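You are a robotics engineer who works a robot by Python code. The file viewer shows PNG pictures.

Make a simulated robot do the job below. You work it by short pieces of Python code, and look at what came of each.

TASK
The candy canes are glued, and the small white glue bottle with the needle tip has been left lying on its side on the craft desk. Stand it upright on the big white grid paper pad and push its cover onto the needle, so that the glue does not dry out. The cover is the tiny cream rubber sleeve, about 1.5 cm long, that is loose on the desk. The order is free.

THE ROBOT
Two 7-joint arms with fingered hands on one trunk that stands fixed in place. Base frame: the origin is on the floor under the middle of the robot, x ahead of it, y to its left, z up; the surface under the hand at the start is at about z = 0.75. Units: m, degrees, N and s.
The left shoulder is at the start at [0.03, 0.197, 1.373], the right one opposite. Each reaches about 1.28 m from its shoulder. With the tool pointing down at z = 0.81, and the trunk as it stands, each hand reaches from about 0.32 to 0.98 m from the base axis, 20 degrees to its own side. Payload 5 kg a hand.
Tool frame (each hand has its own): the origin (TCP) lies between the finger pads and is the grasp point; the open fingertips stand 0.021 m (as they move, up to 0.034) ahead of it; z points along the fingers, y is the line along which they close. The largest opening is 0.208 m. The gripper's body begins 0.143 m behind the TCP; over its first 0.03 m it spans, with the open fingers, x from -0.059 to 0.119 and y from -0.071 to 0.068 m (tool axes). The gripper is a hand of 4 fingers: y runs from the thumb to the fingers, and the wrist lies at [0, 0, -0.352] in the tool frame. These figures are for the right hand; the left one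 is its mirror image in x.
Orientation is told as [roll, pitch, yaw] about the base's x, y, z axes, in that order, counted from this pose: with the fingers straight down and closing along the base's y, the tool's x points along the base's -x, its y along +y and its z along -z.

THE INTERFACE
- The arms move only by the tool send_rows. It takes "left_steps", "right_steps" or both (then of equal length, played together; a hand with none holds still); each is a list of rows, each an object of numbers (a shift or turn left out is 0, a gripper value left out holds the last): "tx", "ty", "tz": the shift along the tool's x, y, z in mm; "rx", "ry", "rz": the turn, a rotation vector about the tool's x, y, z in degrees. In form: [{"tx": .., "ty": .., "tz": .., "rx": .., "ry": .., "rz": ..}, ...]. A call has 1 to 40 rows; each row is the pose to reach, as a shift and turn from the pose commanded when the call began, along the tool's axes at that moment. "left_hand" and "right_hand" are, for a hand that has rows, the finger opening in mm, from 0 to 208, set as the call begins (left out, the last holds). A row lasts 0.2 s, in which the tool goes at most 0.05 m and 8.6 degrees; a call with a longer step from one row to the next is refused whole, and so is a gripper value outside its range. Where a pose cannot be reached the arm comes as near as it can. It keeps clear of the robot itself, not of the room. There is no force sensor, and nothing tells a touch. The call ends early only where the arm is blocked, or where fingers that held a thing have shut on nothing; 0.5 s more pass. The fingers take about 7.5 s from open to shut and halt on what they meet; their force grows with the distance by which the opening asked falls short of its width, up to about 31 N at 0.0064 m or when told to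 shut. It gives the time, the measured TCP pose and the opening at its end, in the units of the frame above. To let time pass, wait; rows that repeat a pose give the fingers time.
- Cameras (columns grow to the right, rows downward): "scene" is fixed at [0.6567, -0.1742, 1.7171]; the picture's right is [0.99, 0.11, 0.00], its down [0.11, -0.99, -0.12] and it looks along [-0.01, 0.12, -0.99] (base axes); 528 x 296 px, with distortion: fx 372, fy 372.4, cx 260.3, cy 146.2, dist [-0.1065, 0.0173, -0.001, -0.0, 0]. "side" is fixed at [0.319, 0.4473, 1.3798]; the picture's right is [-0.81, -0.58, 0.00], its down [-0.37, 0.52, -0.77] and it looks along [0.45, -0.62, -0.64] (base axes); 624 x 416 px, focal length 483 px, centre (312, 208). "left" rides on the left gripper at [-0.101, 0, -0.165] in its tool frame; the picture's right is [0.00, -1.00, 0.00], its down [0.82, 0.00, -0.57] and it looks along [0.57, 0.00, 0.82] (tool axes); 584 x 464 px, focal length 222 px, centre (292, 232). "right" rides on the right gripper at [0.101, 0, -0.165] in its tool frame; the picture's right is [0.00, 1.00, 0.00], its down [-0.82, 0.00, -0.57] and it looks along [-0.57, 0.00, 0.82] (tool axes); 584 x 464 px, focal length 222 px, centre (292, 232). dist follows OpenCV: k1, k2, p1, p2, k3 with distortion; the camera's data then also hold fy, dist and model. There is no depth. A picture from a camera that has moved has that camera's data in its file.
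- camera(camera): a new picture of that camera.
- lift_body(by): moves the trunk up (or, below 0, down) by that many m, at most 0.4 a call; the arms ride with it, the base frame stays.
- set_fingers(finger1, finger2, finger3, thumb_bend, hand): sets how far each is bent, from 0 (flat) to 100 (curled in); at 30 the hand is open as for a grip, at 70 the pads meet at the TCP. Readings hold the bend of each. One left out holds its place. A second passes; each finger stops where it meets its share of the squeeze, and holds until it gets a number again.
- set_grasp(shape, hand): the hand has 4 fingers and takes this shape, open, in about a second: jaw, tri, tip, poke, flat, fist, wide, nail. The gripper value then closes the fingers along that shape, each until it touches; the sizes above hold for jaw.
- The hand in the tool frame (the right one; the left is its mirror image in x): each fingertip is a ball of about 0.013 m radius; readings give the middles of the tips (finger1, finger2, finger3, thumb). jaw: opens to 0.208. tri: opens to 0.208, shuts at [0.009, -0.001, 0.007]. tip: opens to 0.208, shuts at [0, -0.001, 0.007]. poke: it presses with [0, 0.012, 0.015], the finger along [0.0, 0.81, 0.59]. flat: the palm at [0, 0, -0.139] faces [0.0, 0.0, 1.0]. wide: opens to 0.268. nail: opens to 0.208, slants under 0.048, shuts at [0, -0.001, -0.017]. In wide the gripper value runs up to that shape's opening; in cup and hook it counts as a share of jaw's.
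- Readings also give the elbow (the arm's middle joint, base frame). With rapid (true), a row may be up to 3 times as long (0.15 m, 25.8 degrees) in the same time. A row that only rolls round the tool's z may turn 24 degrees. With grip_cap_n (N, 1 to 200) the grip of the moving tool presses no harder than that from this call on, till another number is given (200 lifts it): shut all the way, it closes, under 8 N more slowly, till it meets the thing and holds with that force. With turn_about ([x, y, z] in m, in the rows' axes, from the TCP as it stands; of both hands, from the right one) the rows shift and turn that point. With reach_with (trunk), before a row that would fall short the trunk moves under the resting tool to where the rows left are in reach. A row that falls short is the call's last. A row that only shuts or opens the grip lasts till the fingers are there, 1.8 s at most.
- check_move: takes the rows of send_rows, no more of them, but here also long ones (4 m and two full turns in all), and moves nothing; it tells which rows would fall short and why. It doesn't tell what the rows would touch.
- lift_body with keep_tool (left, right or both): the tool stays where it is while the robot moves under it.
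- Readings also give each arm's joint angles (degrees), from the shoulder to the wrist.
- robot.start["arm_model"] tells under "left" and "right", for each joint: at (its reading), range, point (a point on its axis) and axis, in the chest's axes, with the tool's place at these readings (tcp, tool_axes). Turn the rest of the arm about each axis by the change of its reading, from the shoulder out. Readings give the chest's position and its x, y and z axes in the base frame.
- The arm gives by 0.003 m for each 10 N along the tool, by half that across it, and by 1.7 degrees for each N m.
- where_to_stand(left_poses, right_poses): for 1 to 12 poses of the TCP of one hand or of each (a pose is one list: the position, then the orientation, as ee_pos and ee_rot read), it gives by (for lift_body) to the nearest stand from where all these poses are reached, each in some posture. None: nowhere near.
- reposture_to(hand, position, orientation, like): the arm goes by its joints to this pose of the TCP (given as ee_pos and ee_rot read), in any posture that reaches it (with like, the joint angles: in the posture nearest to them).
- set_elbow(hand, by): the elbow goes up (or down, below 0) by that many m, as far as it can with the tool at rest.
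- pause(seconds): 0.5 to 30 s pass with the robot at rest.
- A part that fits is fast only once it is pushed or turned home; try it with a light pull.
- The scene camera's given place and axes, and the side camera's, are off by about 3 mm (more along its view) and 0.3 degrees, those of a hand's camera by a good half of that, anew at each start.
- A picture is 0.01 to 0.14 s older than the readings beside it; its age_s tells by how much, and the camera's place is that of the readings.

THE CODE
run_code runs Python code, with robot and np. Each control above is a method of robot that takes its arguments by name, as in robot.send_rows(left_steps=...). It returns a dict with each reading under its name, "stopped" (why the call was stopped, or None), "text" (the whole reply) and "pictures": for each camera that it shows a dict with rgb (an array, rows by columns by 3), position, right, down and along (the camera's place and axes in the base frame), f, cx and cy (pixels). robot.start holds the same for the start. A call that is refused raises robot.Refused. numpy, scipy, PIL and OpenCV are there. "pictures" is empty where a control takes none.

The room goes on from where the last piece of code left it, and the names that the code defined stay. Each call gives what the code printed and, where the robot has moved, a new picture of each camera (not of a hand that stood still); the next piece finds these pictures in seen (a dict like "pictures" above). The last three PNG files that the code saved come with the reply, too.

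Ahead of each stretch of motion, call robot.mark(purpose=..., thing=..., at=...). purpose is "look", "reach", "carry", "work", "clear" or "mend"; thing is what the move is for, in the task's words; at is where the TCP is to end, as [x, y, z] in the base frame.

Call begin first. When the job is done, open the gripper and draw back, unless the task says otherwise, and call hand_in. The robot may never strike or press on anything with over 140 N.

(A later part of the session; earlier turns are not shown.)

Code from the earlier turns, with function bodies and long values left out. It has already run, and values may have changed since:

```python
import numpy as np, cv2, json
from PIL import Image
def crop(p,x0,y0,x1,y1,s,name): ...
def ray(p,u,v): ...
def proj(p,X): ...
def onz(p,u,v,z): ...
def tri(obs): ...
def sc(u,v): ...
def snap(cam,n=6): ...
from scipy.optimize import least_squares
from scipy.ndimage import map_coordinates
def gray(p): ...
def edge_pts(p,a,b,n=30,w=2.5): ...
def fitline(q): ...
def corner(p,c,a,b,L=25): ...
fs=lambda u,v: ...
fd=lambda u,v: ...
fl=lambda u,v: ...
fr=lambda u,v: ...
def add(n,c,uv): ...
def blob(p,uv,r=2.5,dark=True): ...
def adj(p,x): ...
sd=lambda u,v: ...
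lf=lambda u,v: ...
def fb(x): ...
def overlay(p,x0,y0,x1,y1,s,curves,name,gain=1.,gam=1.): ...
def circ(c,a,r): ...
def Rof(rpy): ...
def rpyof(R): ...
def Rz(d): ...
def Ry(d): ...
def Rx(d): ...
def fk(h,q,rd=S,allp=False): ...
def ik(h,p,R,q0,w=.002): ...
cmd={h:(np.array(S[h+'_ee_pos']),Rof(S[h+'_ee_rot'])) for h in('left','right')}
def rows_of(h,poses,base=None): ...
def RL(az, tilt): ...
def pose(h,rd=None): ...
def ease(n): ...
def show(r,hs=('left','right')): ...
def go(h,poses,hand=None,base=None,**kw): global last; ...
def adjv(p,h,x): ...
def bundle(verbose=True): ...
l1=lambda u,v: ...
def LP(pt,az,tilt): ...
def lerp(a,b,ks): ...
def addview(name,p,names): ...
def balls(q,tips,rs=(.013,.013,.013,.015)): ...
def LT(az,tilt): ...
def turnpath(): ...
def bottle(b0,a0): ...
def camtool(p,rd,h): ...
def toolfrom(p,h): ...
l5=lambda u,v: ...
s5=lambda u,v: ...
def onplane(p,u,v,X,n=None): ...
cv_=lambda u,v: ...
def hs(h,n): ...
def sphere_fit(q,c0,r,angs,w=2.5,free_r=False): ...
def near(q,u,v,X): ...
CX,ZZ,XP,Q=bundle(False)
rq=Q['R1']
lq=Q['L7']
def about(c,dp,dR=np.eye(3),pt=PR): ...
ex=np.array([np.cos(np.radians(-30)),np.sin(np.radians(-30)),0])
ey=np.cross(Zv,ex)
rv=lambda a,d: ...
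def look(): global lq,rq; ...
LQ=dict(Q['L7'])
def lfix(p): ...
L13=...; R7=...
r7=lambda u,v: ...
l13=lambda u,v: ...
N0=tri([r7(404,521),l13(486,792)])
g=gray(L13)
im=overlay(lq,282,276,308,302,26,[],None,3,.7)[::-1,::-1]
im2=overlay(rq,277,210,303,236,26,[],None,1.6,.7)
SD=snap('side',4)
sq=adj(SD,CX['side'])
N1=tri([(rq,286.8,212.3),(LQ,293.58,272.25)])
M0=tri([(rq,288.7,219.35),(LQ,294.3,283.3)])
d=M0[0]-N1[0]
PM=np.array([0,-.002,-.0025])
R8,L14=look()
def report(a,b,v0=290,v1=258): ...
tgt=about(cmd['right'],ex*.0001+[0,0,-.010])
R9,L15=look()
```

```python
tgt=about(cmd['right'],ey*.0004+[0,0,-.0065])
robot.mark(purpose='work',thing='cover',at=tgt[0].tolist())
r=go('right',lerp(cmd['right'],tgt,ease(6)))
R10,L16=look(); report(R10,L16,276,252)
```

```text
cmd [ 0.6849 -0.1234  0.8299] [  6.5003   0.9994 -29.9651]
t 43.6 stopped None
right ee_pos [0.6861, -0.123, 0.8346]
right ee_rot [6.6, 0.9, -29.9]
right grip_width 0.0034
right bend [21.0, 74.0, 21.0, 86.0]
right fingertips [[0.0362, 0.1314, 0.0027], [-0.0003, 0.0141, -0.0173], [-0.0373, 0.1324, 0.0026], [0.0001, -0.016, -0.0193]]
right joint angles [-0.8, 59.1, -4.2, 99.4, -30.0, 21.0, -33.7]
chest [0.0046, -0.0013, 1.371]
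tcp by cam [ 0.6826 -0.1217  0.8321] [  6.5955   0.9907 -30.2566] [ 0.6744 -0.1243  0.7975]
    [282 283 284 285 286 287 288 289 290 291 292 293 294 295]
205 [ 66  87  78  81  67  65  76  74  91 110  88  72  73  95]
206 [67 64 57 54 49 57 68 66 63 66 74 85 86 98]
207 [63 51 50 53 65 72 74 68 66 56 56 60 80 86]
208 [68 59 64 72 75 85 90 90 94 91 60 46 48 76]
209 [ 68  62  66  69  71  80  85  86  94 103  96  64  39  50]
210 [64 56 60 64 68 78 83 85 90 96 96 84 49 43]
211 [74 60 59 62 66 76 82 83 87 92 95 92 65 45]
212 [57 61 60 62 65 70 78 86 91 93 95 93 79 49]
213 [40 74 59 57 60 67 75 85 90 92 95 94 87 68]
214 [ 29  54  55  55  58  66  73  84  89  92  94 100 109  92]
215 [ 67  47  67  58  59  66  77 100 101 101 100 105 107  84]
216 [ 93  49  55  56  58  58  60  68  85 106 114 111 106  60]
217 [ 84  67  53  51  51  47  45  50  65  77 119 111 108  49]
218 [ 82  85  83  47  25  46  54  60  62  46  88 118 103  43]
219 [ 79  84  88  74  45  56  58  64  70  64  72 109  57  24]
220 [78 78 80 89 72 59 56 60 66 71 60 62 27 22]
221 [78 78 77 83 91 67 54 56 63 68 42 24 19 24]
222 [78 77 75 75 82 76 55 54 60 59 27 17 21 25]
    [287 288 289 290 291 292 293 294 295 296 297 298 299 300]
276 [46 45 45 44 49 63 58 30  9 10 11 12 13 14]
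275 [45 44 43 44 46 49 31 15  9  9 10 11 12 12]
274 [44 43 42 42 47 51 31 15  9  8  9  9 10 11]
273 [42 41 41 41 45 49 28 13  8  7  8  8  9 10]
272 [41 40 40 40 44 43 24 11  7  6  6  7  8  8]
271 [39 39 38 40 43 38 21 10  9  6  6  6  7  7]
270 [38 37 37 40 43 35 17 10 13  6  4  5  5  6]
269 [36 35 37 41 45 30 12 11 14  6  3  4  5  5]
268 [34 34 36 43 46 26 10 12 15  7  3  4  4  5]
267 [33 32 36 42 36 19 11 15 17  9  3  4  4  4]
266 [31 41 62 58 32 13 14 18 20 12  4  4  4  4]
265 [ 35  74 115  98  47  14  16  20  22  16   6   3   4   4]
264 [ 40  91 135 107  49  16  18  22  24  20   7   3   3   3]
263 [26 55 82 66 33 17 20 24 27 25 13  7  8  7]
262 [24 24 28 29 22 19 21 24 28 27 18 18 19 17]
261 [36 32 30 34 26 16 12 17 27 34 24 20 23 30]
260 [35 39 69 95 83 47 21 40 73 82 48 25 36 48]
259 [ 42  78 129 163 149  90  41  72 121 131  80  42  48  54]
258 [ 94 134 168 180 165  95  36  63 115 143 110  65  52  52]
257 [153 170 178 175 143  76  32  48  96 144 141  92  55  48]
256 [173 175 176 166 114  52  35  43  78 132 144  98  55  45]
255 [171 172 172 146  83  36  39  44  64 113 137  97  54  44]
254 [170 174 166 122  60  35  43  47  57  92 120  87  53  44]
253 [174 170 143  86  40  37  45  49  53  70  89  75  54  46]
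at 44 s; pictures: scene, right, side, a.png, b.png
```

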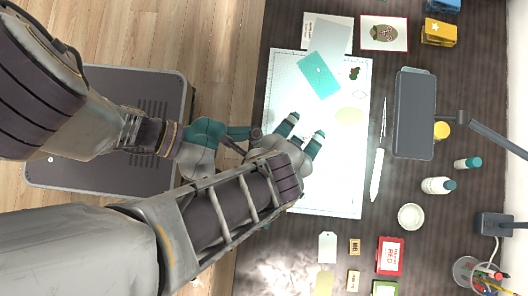

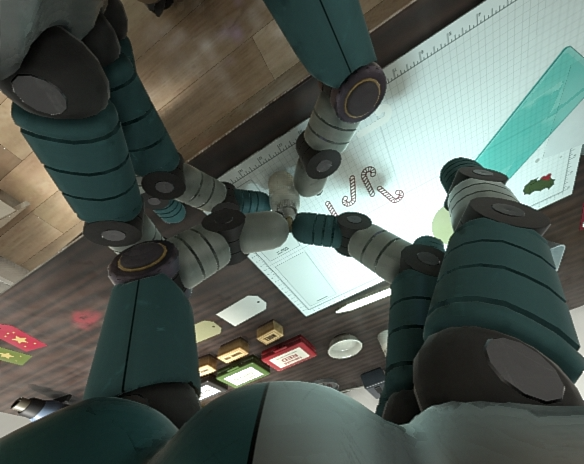

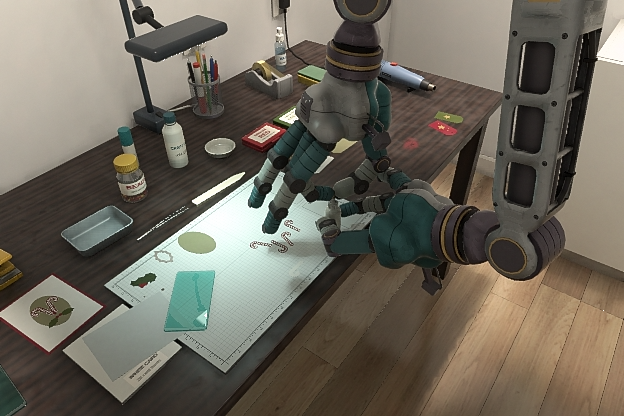

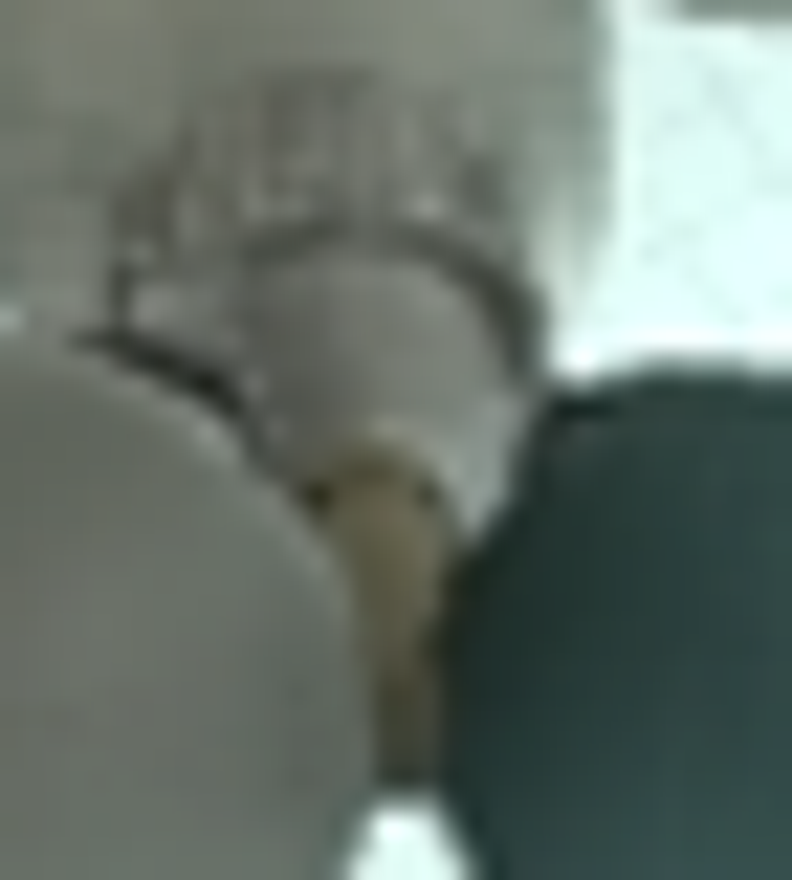

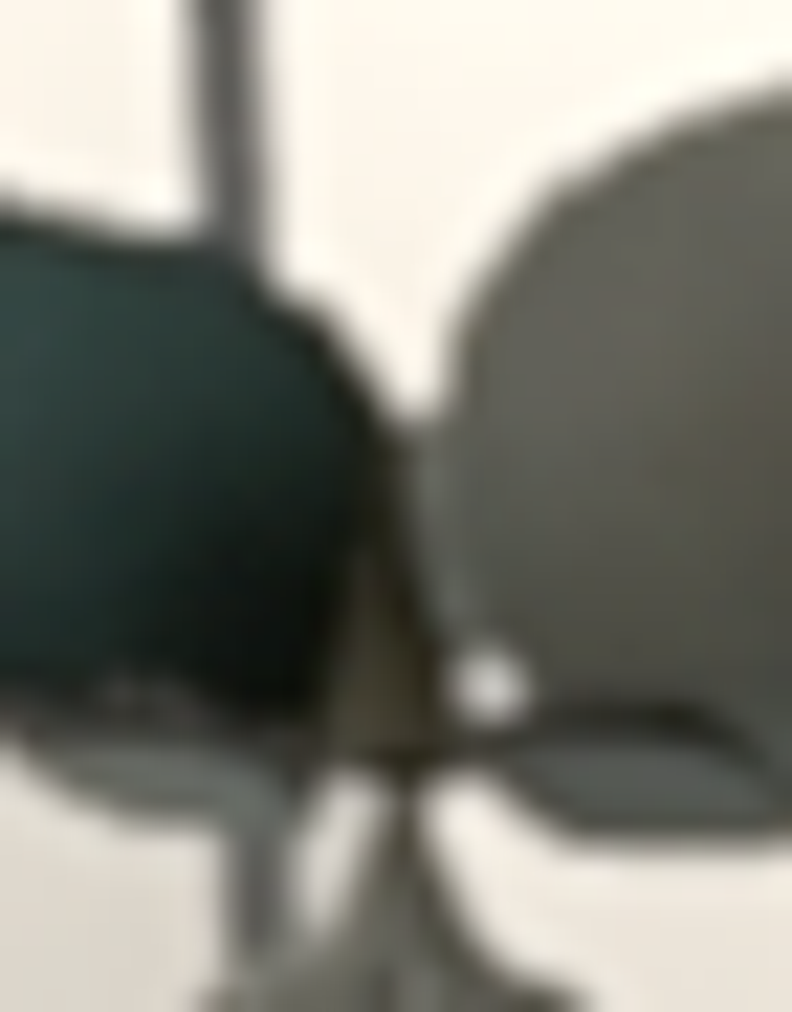

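```python
tgt=about(cmd['right'],-ey*.0003+[0,0,-.002])
robot.mark(purpose='work',thing='cover',at=tgt[0].tolist())
r=go('right',lerp(cmd['right'],tgt,[0,.1,.4,.75,1]),hand=0,grip_cap_n=12)
R11,L17=look(); report(R11,L17,276,252)
```

```text
cmd [ 0.6847 -0.1237  0.8279] [  6.5003   0.9994 -29.9651]
t 44.8 stopped None
right ee_pos [0.6847, -0.1226, 0.8324]
right ee_rot [6.6, 0.9, -29.9]
right grip_width 0.0027
right bend [25.0, 74.0, 25.0, 86.0]
right fingertips [[0.0368, 0.1253, 0.0058], [0.0001, 0.013, -0.017], [-0.0374, 0.1251, 0.0057], [0.0, -0.0145, -0.0195]]
right joint angles [-0.8, 59.3, -4.3, 99.2, -30.0, 20.9, -33.6]
chest [0.0046, -0.0013, 1.371]
tcp by cam [ 0.684  -0.1229  0.8311] [  6.5504   0.8912 -30.3533] [ 0.6744 -0.1242  0.7975]
    [282 283 284 285 286 287 288 289 290 291 292 293 294 295]
205 [ 72  78  72  70  68  73  75  70  76  92  84  76  84 127]
206 [ 87  85  83  74  61  61  61  61  60  73  80  72  74 130]
207 [ 82  66  59  56  58  57  55  55  50  52  64  76  88 124]
208 [63 55 58 64 67 71 73 76 67 58 54 53 53 76]
209 [59 70 71 73 74 77 80 79 80 81 66 45 58 95]
210 [87 82 74 74 74 75 77 79 81 88 96 71 52 65]
211 [110  84  70  72  74  76  77  79  82  85  88  88  54  52]
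212 [69 86 74 70 71 75 78 81 85 88 89 90 71 51]
213 [28 63 73 65 65 69 78 81 79 83 85 86 78 51]
214 [33 47 72 63 63 65 76 79 76 81 85 89 85 45]
215 [83 41 61 61 62 65 75 79 77 83 88 94 76 31]
216 [104  66  41  56  61  64  66  71  76  90  95  98  49  30]
217 [ 86  93  65  51  55  59  56  58  73  90 104  89  41  34]
218 [ 81  90 100  58  28  26  36  34  38  60  93  67  35  33]
219 [79 80 83 90 53 55 64 67 66 49 56 40 31 36]
220 [79 79 79 88 86 63 62 65 68 66 41 33 35 35]
221 [79 78 77 78 86 75 64 58 68 54 35 33 34 34]
222 [78 77 75 73 78 80 70 52 64 37 30 33 33 34]
    [287 288 289 290 291 292 293 294 295 296 297 298 299 300]
276 [46 45 44 44 44 46 34 15  8 10 12 13 14 16]
275 [45 44 44 43 43 47 42 25 10  9 10 11 13 14]
274 [43 43 42 42 42 47 44 25  8  8  9 10 11 13]
273 [42 42 41 41 41 44 41 21  6  7  8  9 10 12]
272 [41 41 40 40 40 43 36 17  5  6  7  8 10 11]
271 [40 40 39 38 40 42 33 15  5  6  7  8  9 10]
270 [38 38 38 37 40 43 29 11  4  5  6  7  8  9]
269 [37 37 37 36 40 43 24  6  4  5  5  6  7  8]
268 [35 36 35 36 42 44 22  6  7  5  5  5  6  7]
267 [35 34 34 37 43 40 19  6  9  6  5  5  6  6]
266 [34 34 34 39 40 26  9  6  8  5  4  5  5  6]
265 [33 33 40 48 34 13  5  8 10  5  4  5  5  5]
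264 [32 44 71 77 44  9  8 11 12  6  5  5  5  4]
263 [ 31  58  99 100  57  15  12  15  16  13   6   4   4   5]
262 [26 38 63 65 45 19 12 18 22 21 11  4  5  9]
261 [29 29 29 31 32 21 18 23 27 27 17 11 15 24]
260 [42 40 36 39 46 30 23 26 31 29 23 27 36 46]
259 [ 41  38  49  85 104  63  30  45  59  45  36  44  48  52]
258 [ 41  59  98 145 159  94  35  61  94  90  76  57  50  50]
257 [ 89 118 152 171 151  82  34  51  93 129 129  83  50  47]
256 [152 167 177 173 123  58  34  41  84 144 160 106  56  47]
255 [172 175 177 163  98  39  35  40  66 124 156 108  56  46]
254 [171 174 169 129  66  35  40  44  54  95 130  94  54  46]
253 [172 171 151  92  42  38  43  48  52  69  89  72  53  46]
at 45 s; pictures: scene, side, a.png, b.png
```

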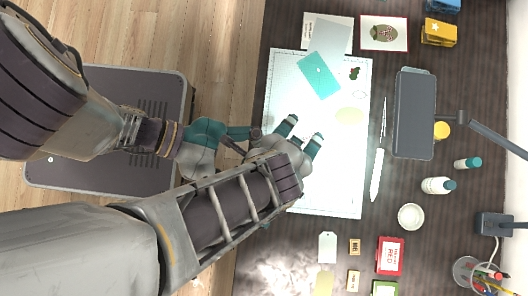

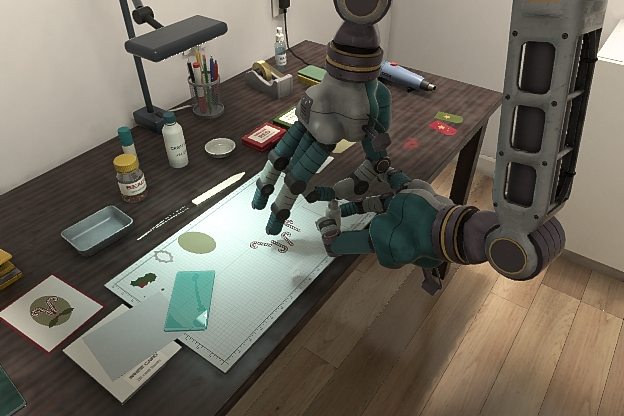

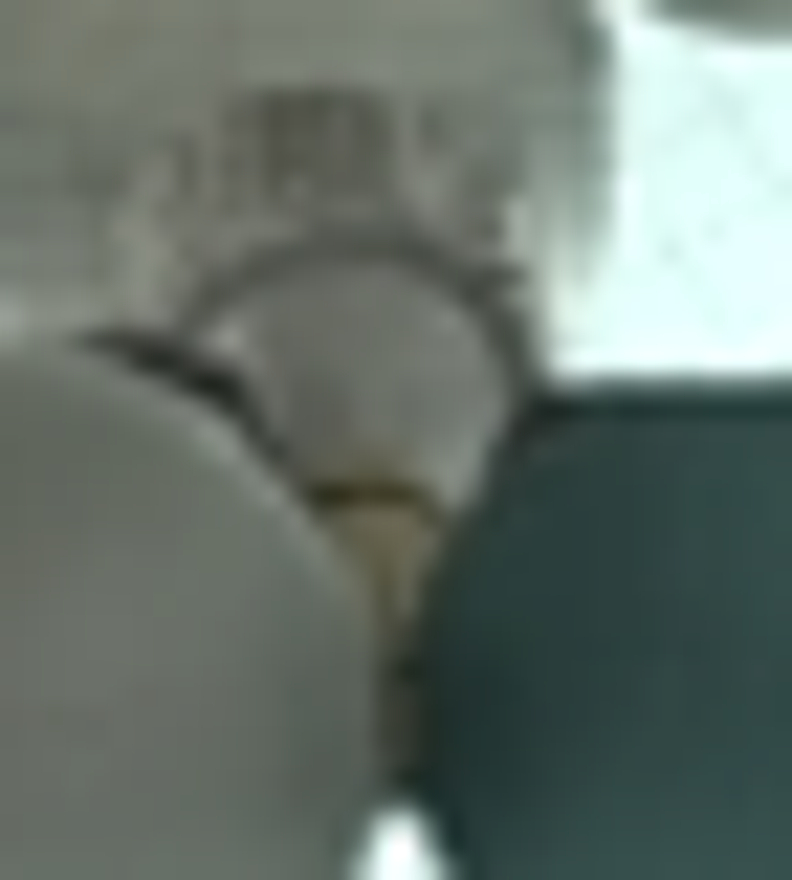

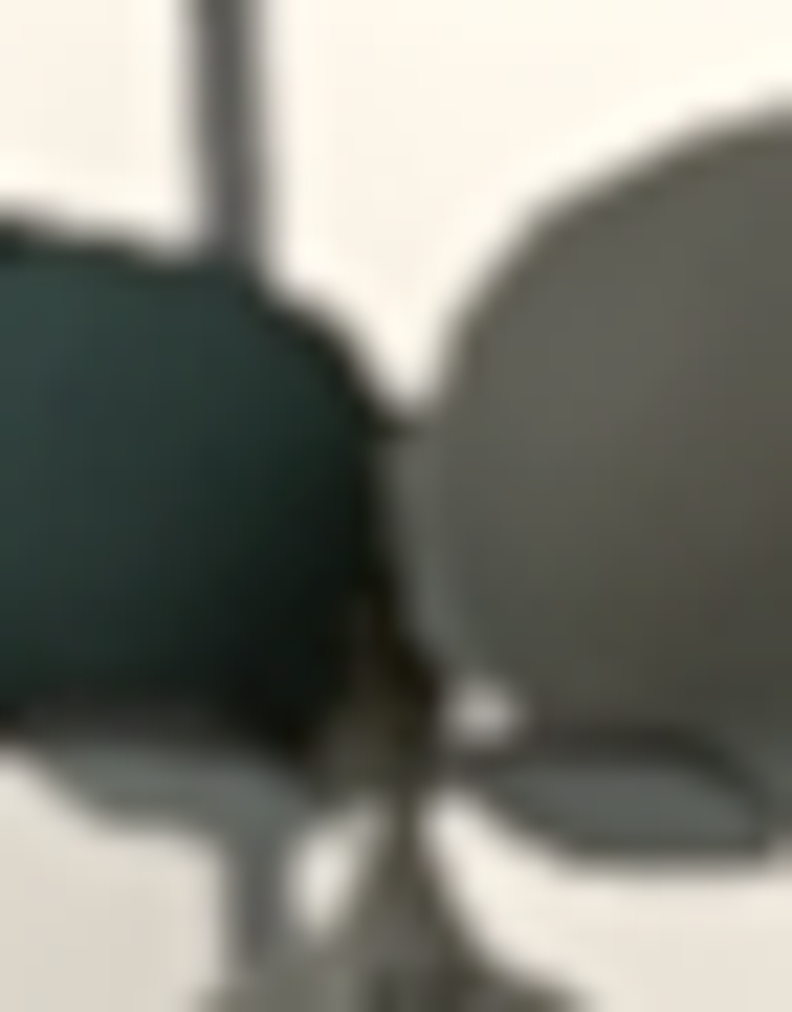

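```python
L17=hs('left',40); R11=hs('right',50)
Image.fromarray(np.hstack([overlay(p,284,252,304,282,20,[],None,3.2,.75)[::-1,::-1] for p in(L15,L16,L17)])).save('a.png')
Image.fromarray(np.hstack([overlay(p,276,200,302,238,16,[],None,1.7,.8) for p in(R9,R10,R11)])).save('b.png')
SD2=snap('side',8)
Image.fromarray(np.hstack([overlay(p,320,180,348,216,20,[],None,1.4,.7) for p in(SD,SD2)])).save('c.png')
def shift(a,b,x0,y0,x1,y1,init=(0,0)):
    A=gray(a);B=gray(b); ys,xs=np.mgrid[y0:y1,x0:x1]
    f=lambda x:(map_coordinates(B,[ys+x[1],xs+x[0]],order=3)*x[2]+x[3]-A[ys,xs]).ravel()
    s=least_squares(f,[*init,1,0],diff_step=None,loss='soft_l1',f_scale=5); return s.x[:2].round(2),np.std(s.fun).round(1)
for nm,b,i in [('L15',L15,-11),('L16',L16,-16),('L17',L17,-17)]:
    print(nm,'thumb nail',shift(L14,b,270,270,289,279,(0,i)),'thumb top',shift(L14,b,276,292,292,308,(0,i)),'bottle',shift(L14,b,283,240,296,256))
```

```text
L15 thumb nail (array([ -0.4 , -10.41]), np.float64(6.6)) thumb top (array([ -0.36, -11.01]), np.float64(3.4)) bottle (array([0.06, 0.03]), np.float64(4.2))
L16 thumb nail (array([  0.83, -15.06]), np.float64(6.9)) thumb top (array([  0.9 , -15.96]), np.float64(4.1)) bottle (array([ 0.01, -0.02]), np.float64(8.5))
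L17 thumb nail (array([  1.21, -16.03]), np.float64(6.7)) thumb top (array([  1.5, -17. ]), np.float64(8.3)) bottle (array([ 0.07, -0.14]), np.float64(5.8))
at 45 s; pictures: a.png, b.png, c.png
```

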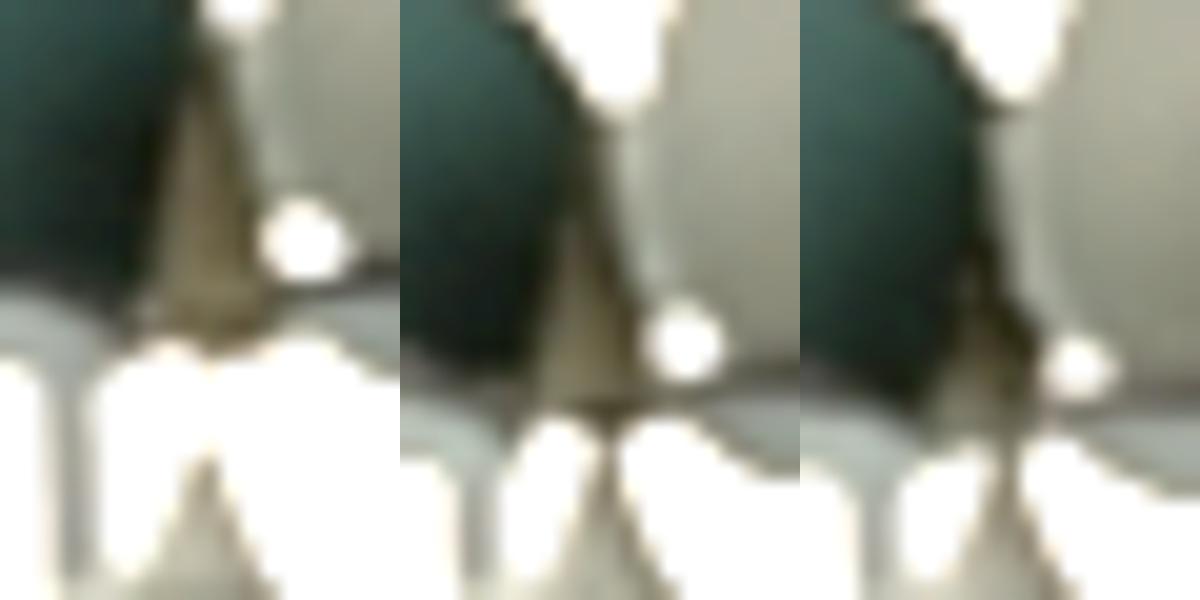

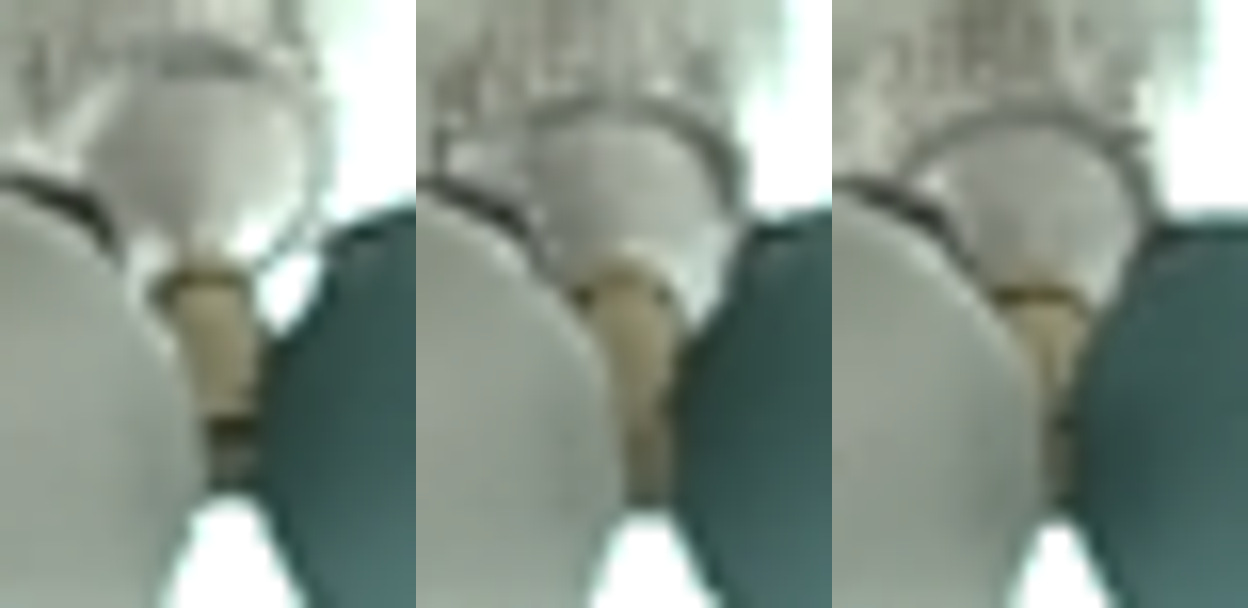

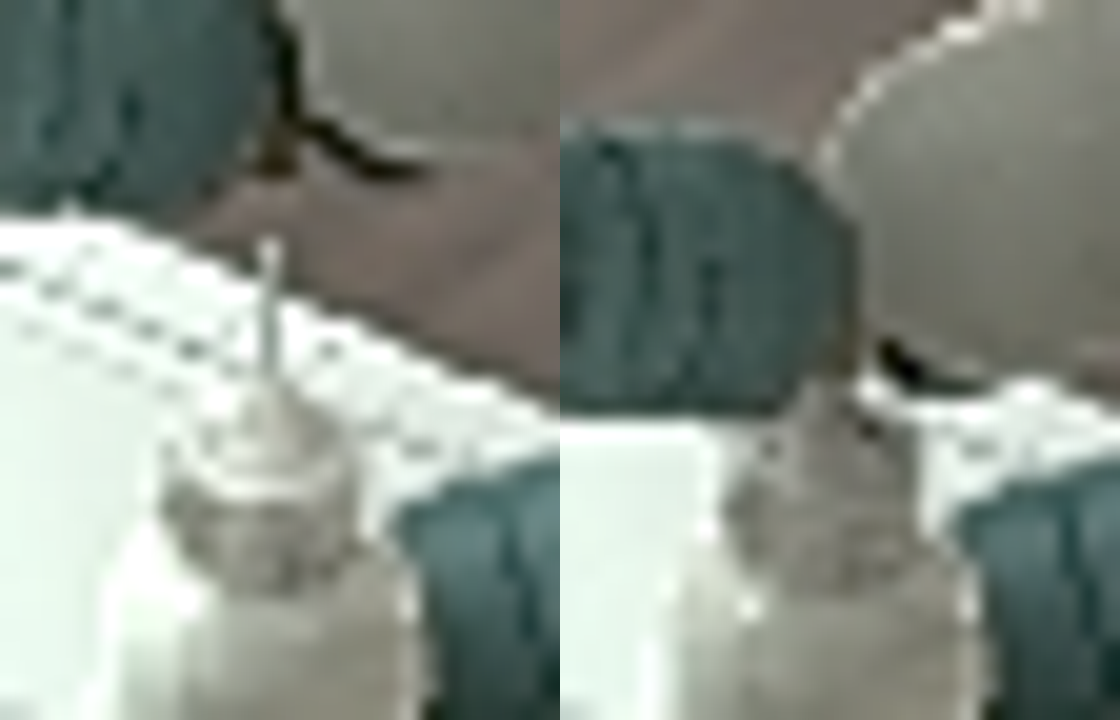

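```python
tgt=about(cmd['right'],[0,-.0002,.0035])
robot.mark(purpose='work',thing='cover',at=tgt[0].tolist())
r=go('right',lerp(cmd['right'],tgt,ease(4)))
R12,L18=look(); report(R12,L18,279,254)
print('thumb nail',shift(L14,L18,270,270,289,279,(1,-15)),'bottle',shift(L14,L18,283,240,296,256))
Image.fromarray(np.hstack([overlay(p,284,252,304,282,20,[],None,3.2,.75)[::-1,::-1] for p in(L16,L17,L18)])).save('c.png')
```

```text
cmd [ 0.6847 -0.1239  0.8314] [  6.5003   0.9994 -29.9651]
t 45.6 stopped None
right ee_pos [0.6835, -0.123, 0.8346]
right ee_rot [6.6, 0.9, -29.9]
right grip_width 0.0018
right bend [25.0, 74.0, 25.0, 85.0]
right fingertips [[0.0368, 0.1253, 0.0058], [0.0001, 0.013, -0.017], [-0.0374, 0.1251, 0.0057], [0.0009, -0.0156, -0.0183]]
right joint angles [-0.9, 59.1, -4.3, 99.5, -30.0, 20.9, -33.6]
chest [0.0049, -0.0013, 1.371]
tcp by cam [ 0.684  -0.1228  0.8338] [  6.5889   0.9625 -30.3105] [ 0.6743 -0.1244  0.7976]
    [282 283 284 285 286 287 288 289 290 291 292 293 294 295]
205 [ 92  88  76  84  80  82  83  82  83  92  88  76  83 108]
206 [80 81 72 66 60 61 61 61 70 87 85 71 76 99]
207 [ 74  74  58  51  53  56  54  50  58  62  84  98 104 107]
208 [60 60 60 58 61 64 67 64 62 61 59 59 61 87]
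209 [56 66 71 72 74 73 77 80 81 85 67 47 57 97]
210 [78 77 73 72 74 73 76 79 81 90 94 69 55 66]
211 [102  81  70  71  73  73  76  79  82  85  89  89  57  53]
212 [70 83 73 69 71 73 77 80 84 87 89 88 69 51]
213 [32 67 72 66 68 73 78 80 79 82 85 85 78 54]
214 [33 45 69 64 66 72 76 79 77 81 84 86 86 48]
215 [80 38 56 63 66 73 76 78 77 83 86 92 89 39]
216 [108  66  44  58  64  65  64  66  73  88  93  96  62  34]
217 [ 87  88  66  55  55  48  59  61  60  87 107  98  48  35]
218 [79 82 91 57 30 38 45 51 35 54 94 64 36 34]
219 [79 79 80 84 58 61 61 63 63 46 44 35 33 34]
220 [78 78 77 83 84 66 60 61 66 62 45 34 35 33]
221 [78 77 74 76 82 75 63 58 64 49 34 31 33 33]
222 [77 76 74 71 74 77 68 55 61 35 28 31 34 33]
    [287 288 289 290 291 292 293 294 295 296 297 298 299 300]
279 [ 46  45  44  43  71 125 142  95  34  10  13  14  15  16]
278 [46 45 45 44 50 69 73 41 10  9 11 12 13 14]
277 [46 45 45 45 48 50 32 10  6  9 10 11 13 13]
276 [45 44 44 44 47 51 38 16  6  8  9 10 11 12]
275 [44 44 43 43 46 51 44 22  6  7  8  9  9 10]
274 [43 42 42 42 44 49 43 21  5  6  7  7  8  9]
273 [42 41 41 41 43 48 39 18  4  5  6  7  7  8]
272 [40 40 40 40 43 47 34 16  6  5  5  6  7  7]
271 [39 39 38 38 43 46 27 12  5  4  4  5  5  6]
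270 [37 37 37 37 42 43 23  8  4  3  4  4  5  5]
269 [34 35 35 38 43 39 20  8  5  3  3  3  4  5]
268 [33 32 34 39 43 32 14 11 11  4  2  3  3  3]
267 [31 31 34 39 37 21 10 13 15  6  2  2  3  3]
266 [29 35 48 43 26 14 13 16 18  9  2  1  2  3]
265 [32 63 93 66 25 14 18 20 20 10  1  1  2  2]
264 [ 37  85 121  84  30  16  20  22  22  10   1   1   2   3]
263 [26 52 75 54 25 19 21 24 24 14  8  5  8 10]
262 [24 24 28 28 26 24 24 27 26 21 19 15 16 21]
261 [35 33 30 32 31 26 27 31 30 26 21 25 33 41]
260 [34 33 45 59 41 27 31 38 44 37 33 42 49 51]
259 [ 36  62 104 123  90  46  38  59  82  76  59  50  50  51]
258 [ 88 125 166 172 131  68  41  70 110 119 103  71  51  47]
257 [151 168 181 174 120  57  40  60 103 139 138  98  58  44]
256 [171 173 176 162  96  41  41  49  81 129 141 102  58  42]
255 [169 172 169 129  67  40  46  49  65 109 134 100  56  42]
thumb nail (array([  0.96, -15.04]), np.float64(7.4)) bottle (array([-0.32,  0.09]), np.float64(10.7))
at 46 s; pictures: scene, side, a.png, b.png, c.png
```

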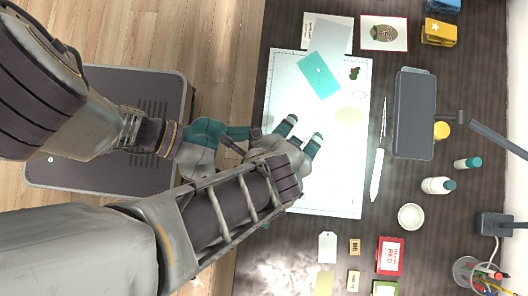

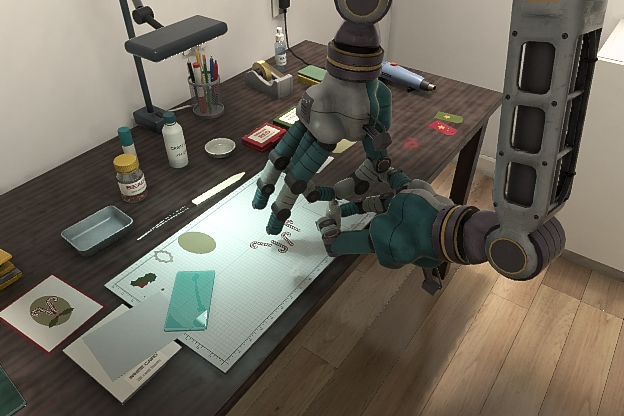

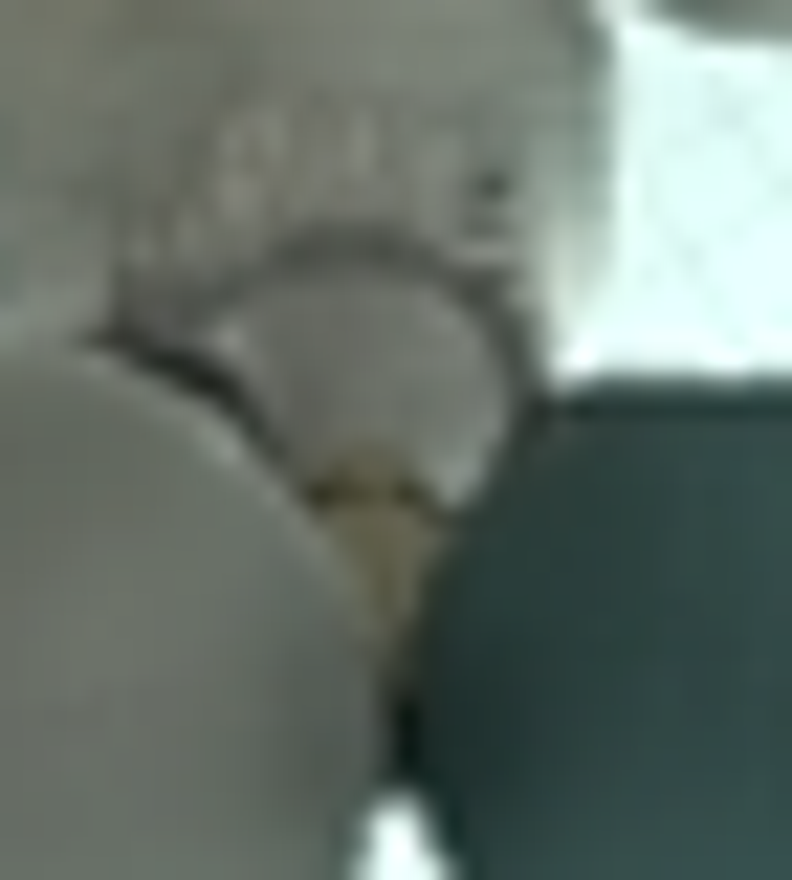

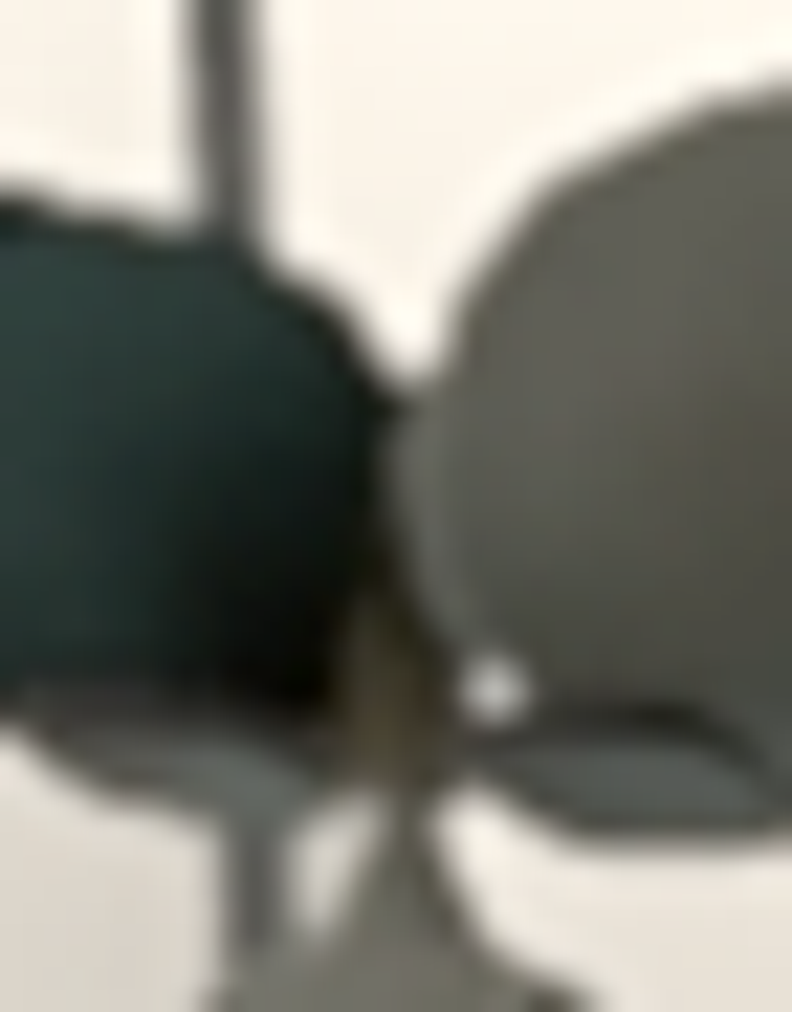

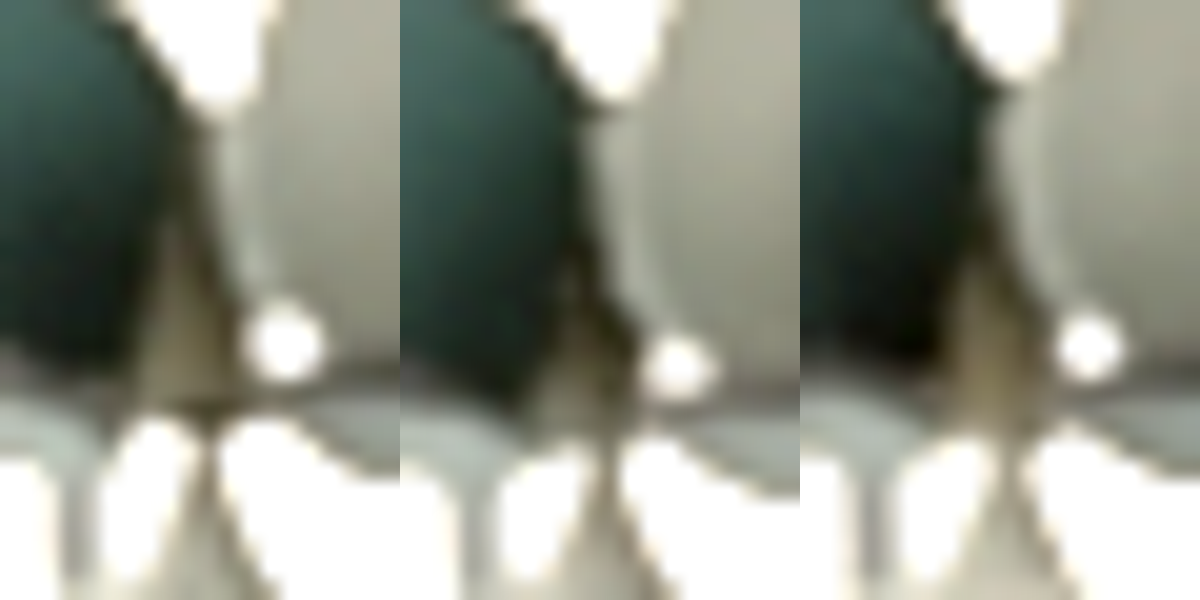

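```python
robot.mark(purpose='clear',thing='glue bottle',at=cmd['left'][0].tolist())
r=go('left',[cmd['left']],hand=55)
L19=hs('left',12)
cR=cmd['right']; tgt=about(cR,[0,0,.004])
robot.mark(purpose='work',thing='cover',at=tgt[0].tolist())
r=go('right',lerp(cR,tgt,ease(4)))
R13,L20=look()
for nm,b,i in [('L19',L19,0),('L20',L20,3)]: print(nm,'thumb nail',shift(L18,b,270,254,289,264,(0,i)),'bottle cap',shift(L18,b,283,236,297,256,(0,i)),'pad edge',shift(L18,b,150,150,260,168))
Image.fromarray(np.hstack([overlay(p,265,155,325,295,7,[],None,1.7,.85)[::-1,::-1] for p in(L18,L19,L20)])).save('a.png')
Image.fromarray(np.hstack([overlay(p,284,252,304,282,20,[],None,3.2,.75)[::-1,::-1] for p in(L18,L19,L20)])).save('c.png')
```

```text
cmd [ 0.6735 -0.1225  0.7978] [  1.7054  63.998  172.6789]
t 47.3 stopped None
left ee_pos [0.6739, -0.1209, 0.7972]
left ee_rot [1.8, 64.3, 172.7]
left grip_width 0.0535
left bend [0.0, 59.0, 1.0, 60.0]
left fingertips [[-0.037, 0.1649, -0.0199], [-0.0003, 0.0411, 0.0091], [0.0376, 0.1606, -0.0159], [-0.0006, -0.0432, 0.0056]]
left joint angles [-39.1, 95.0, -15.2, 110.9, -152.6, 76.4, 97.2]
chest [0.0051, -0.0014, 1.371]
cmd [ 0.6847 -0.1239  0.8354] [  6.5003   0.9994 -29.9651]
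t 48.6 stopped None
right ee_pos [0.6843, -0.123, 0.8393]
right ee_rot [6.6, 0.9, -29.9]
right grip_width 0.0018
right bend [25.0, 74.0, 25.0, 85.0]
right fingertips [[0.0368, 0.1253, 0.0058], [0.0001, 0.013, -0.017], [-0.0374, 0.1251, 0.0057], [0.0009, -0.0156, -0.0183]]
right joint angles [-0.9, 58.6, -4.2, 99.7, -30.0, 21.1, -33.6]
chest [0.0052, -0.0015, 1.371]
tcp by cam [ 0.6825 -0.1233  0.838 ] [  6.6081   0.9528 -30.3621] [ 0.6727 -0.122   0.7965]
L19 thumb nail (array([-0.15,  0.87]), np.float64(2.9)) bottle cap (array([0.14, 0.99]), np.float64(8.4)) pad edge (array([-0.13,  0.78]), np.float64(7.9))
L20 thumb nail (array([-0.34,  4.85]), np.float64(3.6)) bottle cap (array([0.4 , 5.37]), np.float64(10.5)) pad edge (array([0.01, 0.92]), np.float64(7.5))
at 49 s; pictures: scene, right, left, side, a.png, c.png
```

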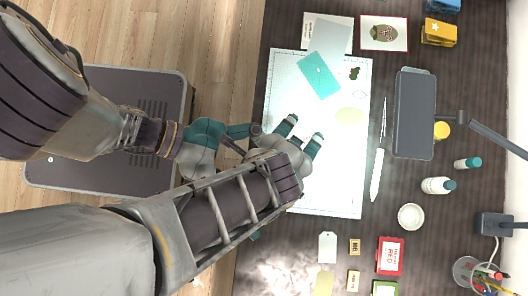

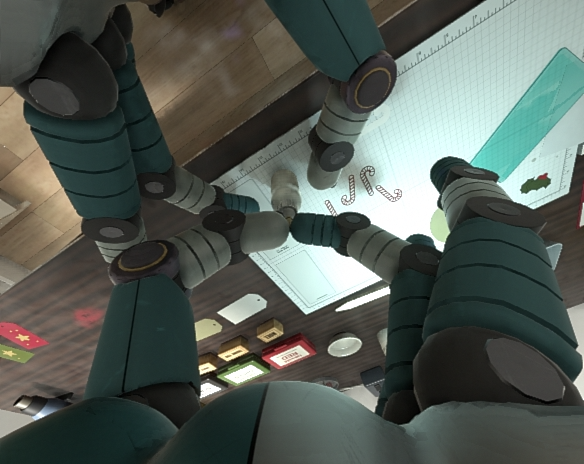

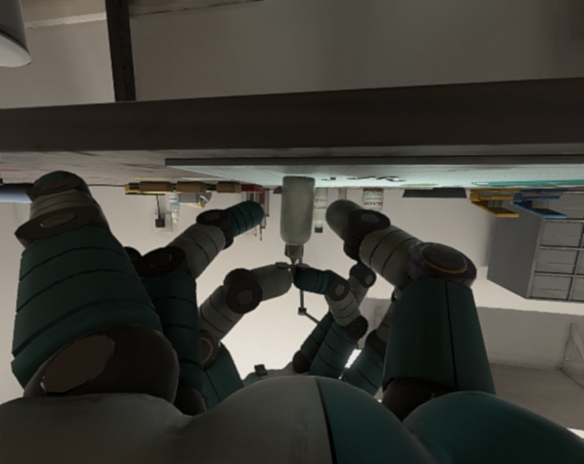

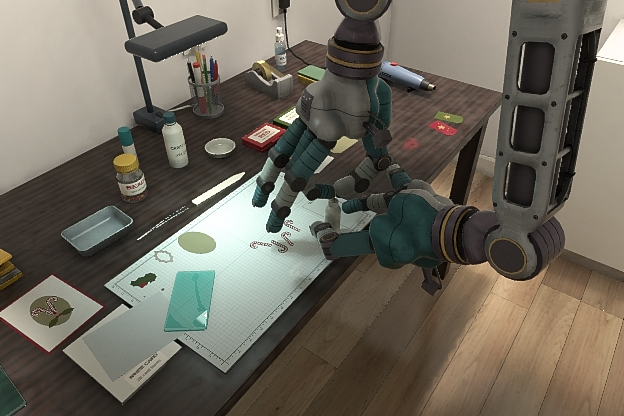

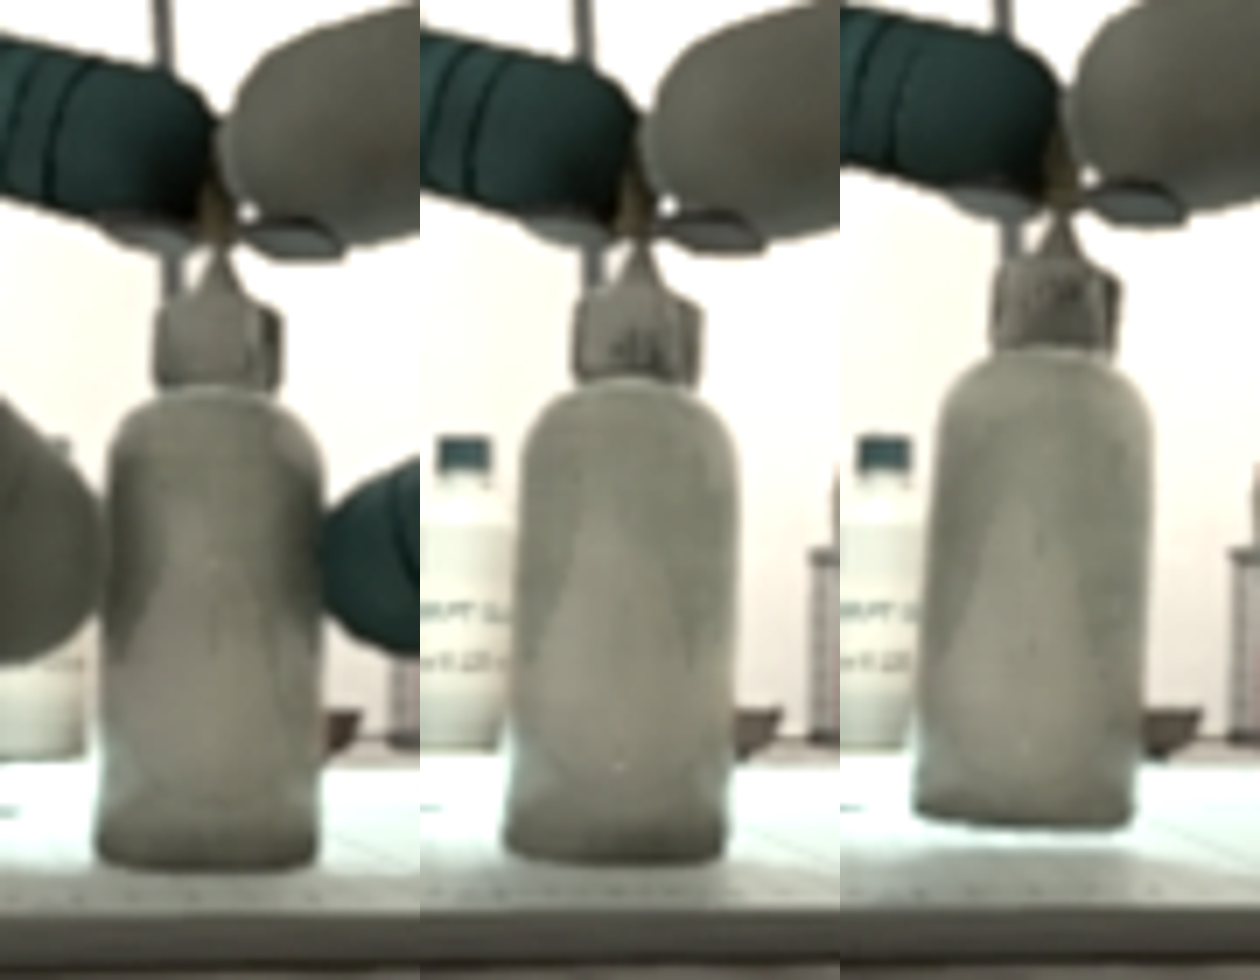

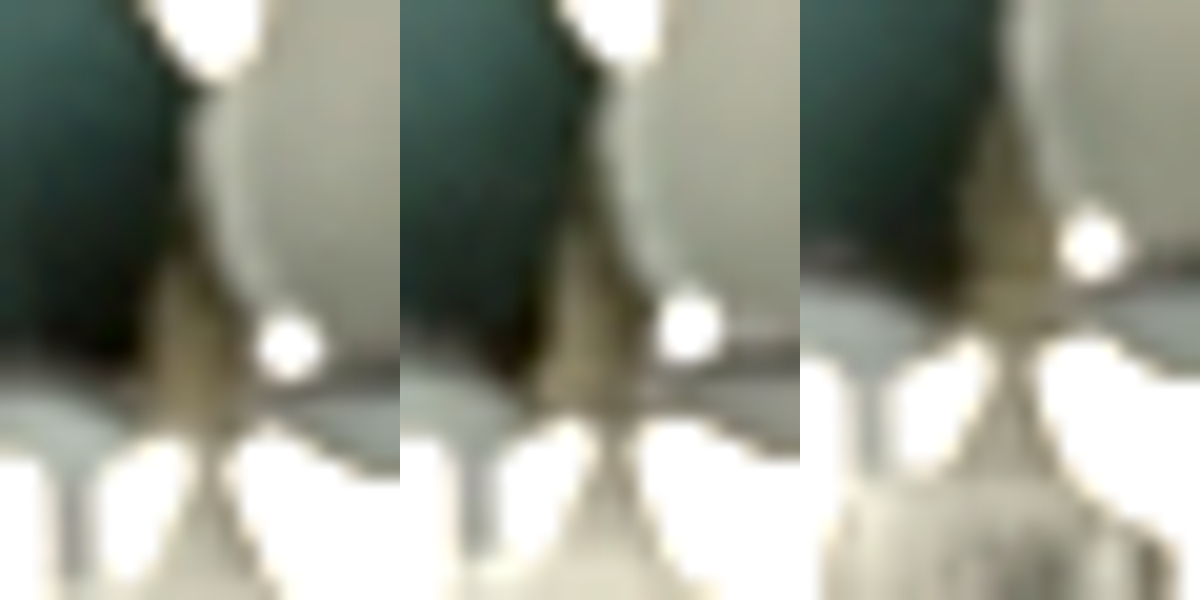

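```python
tgt=about(cmd['right'],[0,0,-.0045])
robot.mark(purpose='carry',thing='glue bottle',at=tgt[0].tolist())
r=go('right',lerp(cmd['right'],tgt,ease(4)))
L21=hs('left',12); s_=shift(L19,L21,283,236,297,256); print('bottle cap',s_)
if s_[0][1]<1.3:
    robot.mark(purpose='clear',thing='cover',at=tgt[0].tolist())
    r=go('right',[tgt],hand=32)
L22=hs('left',16)
Image.fromarray(np.hstack([overlay(p,265,155,325,295,7,[],None,1.7,.85)[::-1,::-1] for p in(L19,L21,L22)])).save('a.png')
```

```text
cmd [ 0.6847 -0.1239  0.8309] [  6.5003   0.9994 -29.9651]
t 49.7 stopped None
right ee_pos [0.6845, -0.1232, 0.8347]
right ee_rot [6.6, 0.9, -29.9]
right grip_width 0.0018
right bend [25.0, 74.0, 25.0, 85.0]
right fingertips [[0.0368, 0.1253, 0.0058], [0.0001, 0.013, -0.017], [-0.0374, 0.1251, 0.0057], [0.0009, -0.0156, -0.0183]]
right joint angles [-0.9, 59.0, -4.3, 99.6, -30.0, 20.9, -33.6]
chest [0.0051, -0.0014, 1.371]
bottle cap (array([0.26, 0.62]), np.float64(8.8))
cmd [ 0.6847 -0.1239  0.8309] [  6.5003   0.9994 -29.9651]
t 51.5 stopped None
right ee_pos [0.6845, -0.1232, 0.8346]
right ee_rot [6.6, 0.9, -29.9]
right grip_width 0.0314
right bend [0.0, 69.0, 3.0, 54.0]
right fingertips [[0.0374, 0.1636, -0.0186], [-0.0002, 0.0285, -0.0161], [-0.0368, 0.1583, -0.014], [-0.0001, -0.0322, -0.0172]]
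right joint angles [-0.9, 59.0, -4.3, 99.6, -30.0, 20.9, -33.6]
chest [0.0051, -0.0014, 1.371]
at 52 s; pictures: scene, right, side, a.png
```

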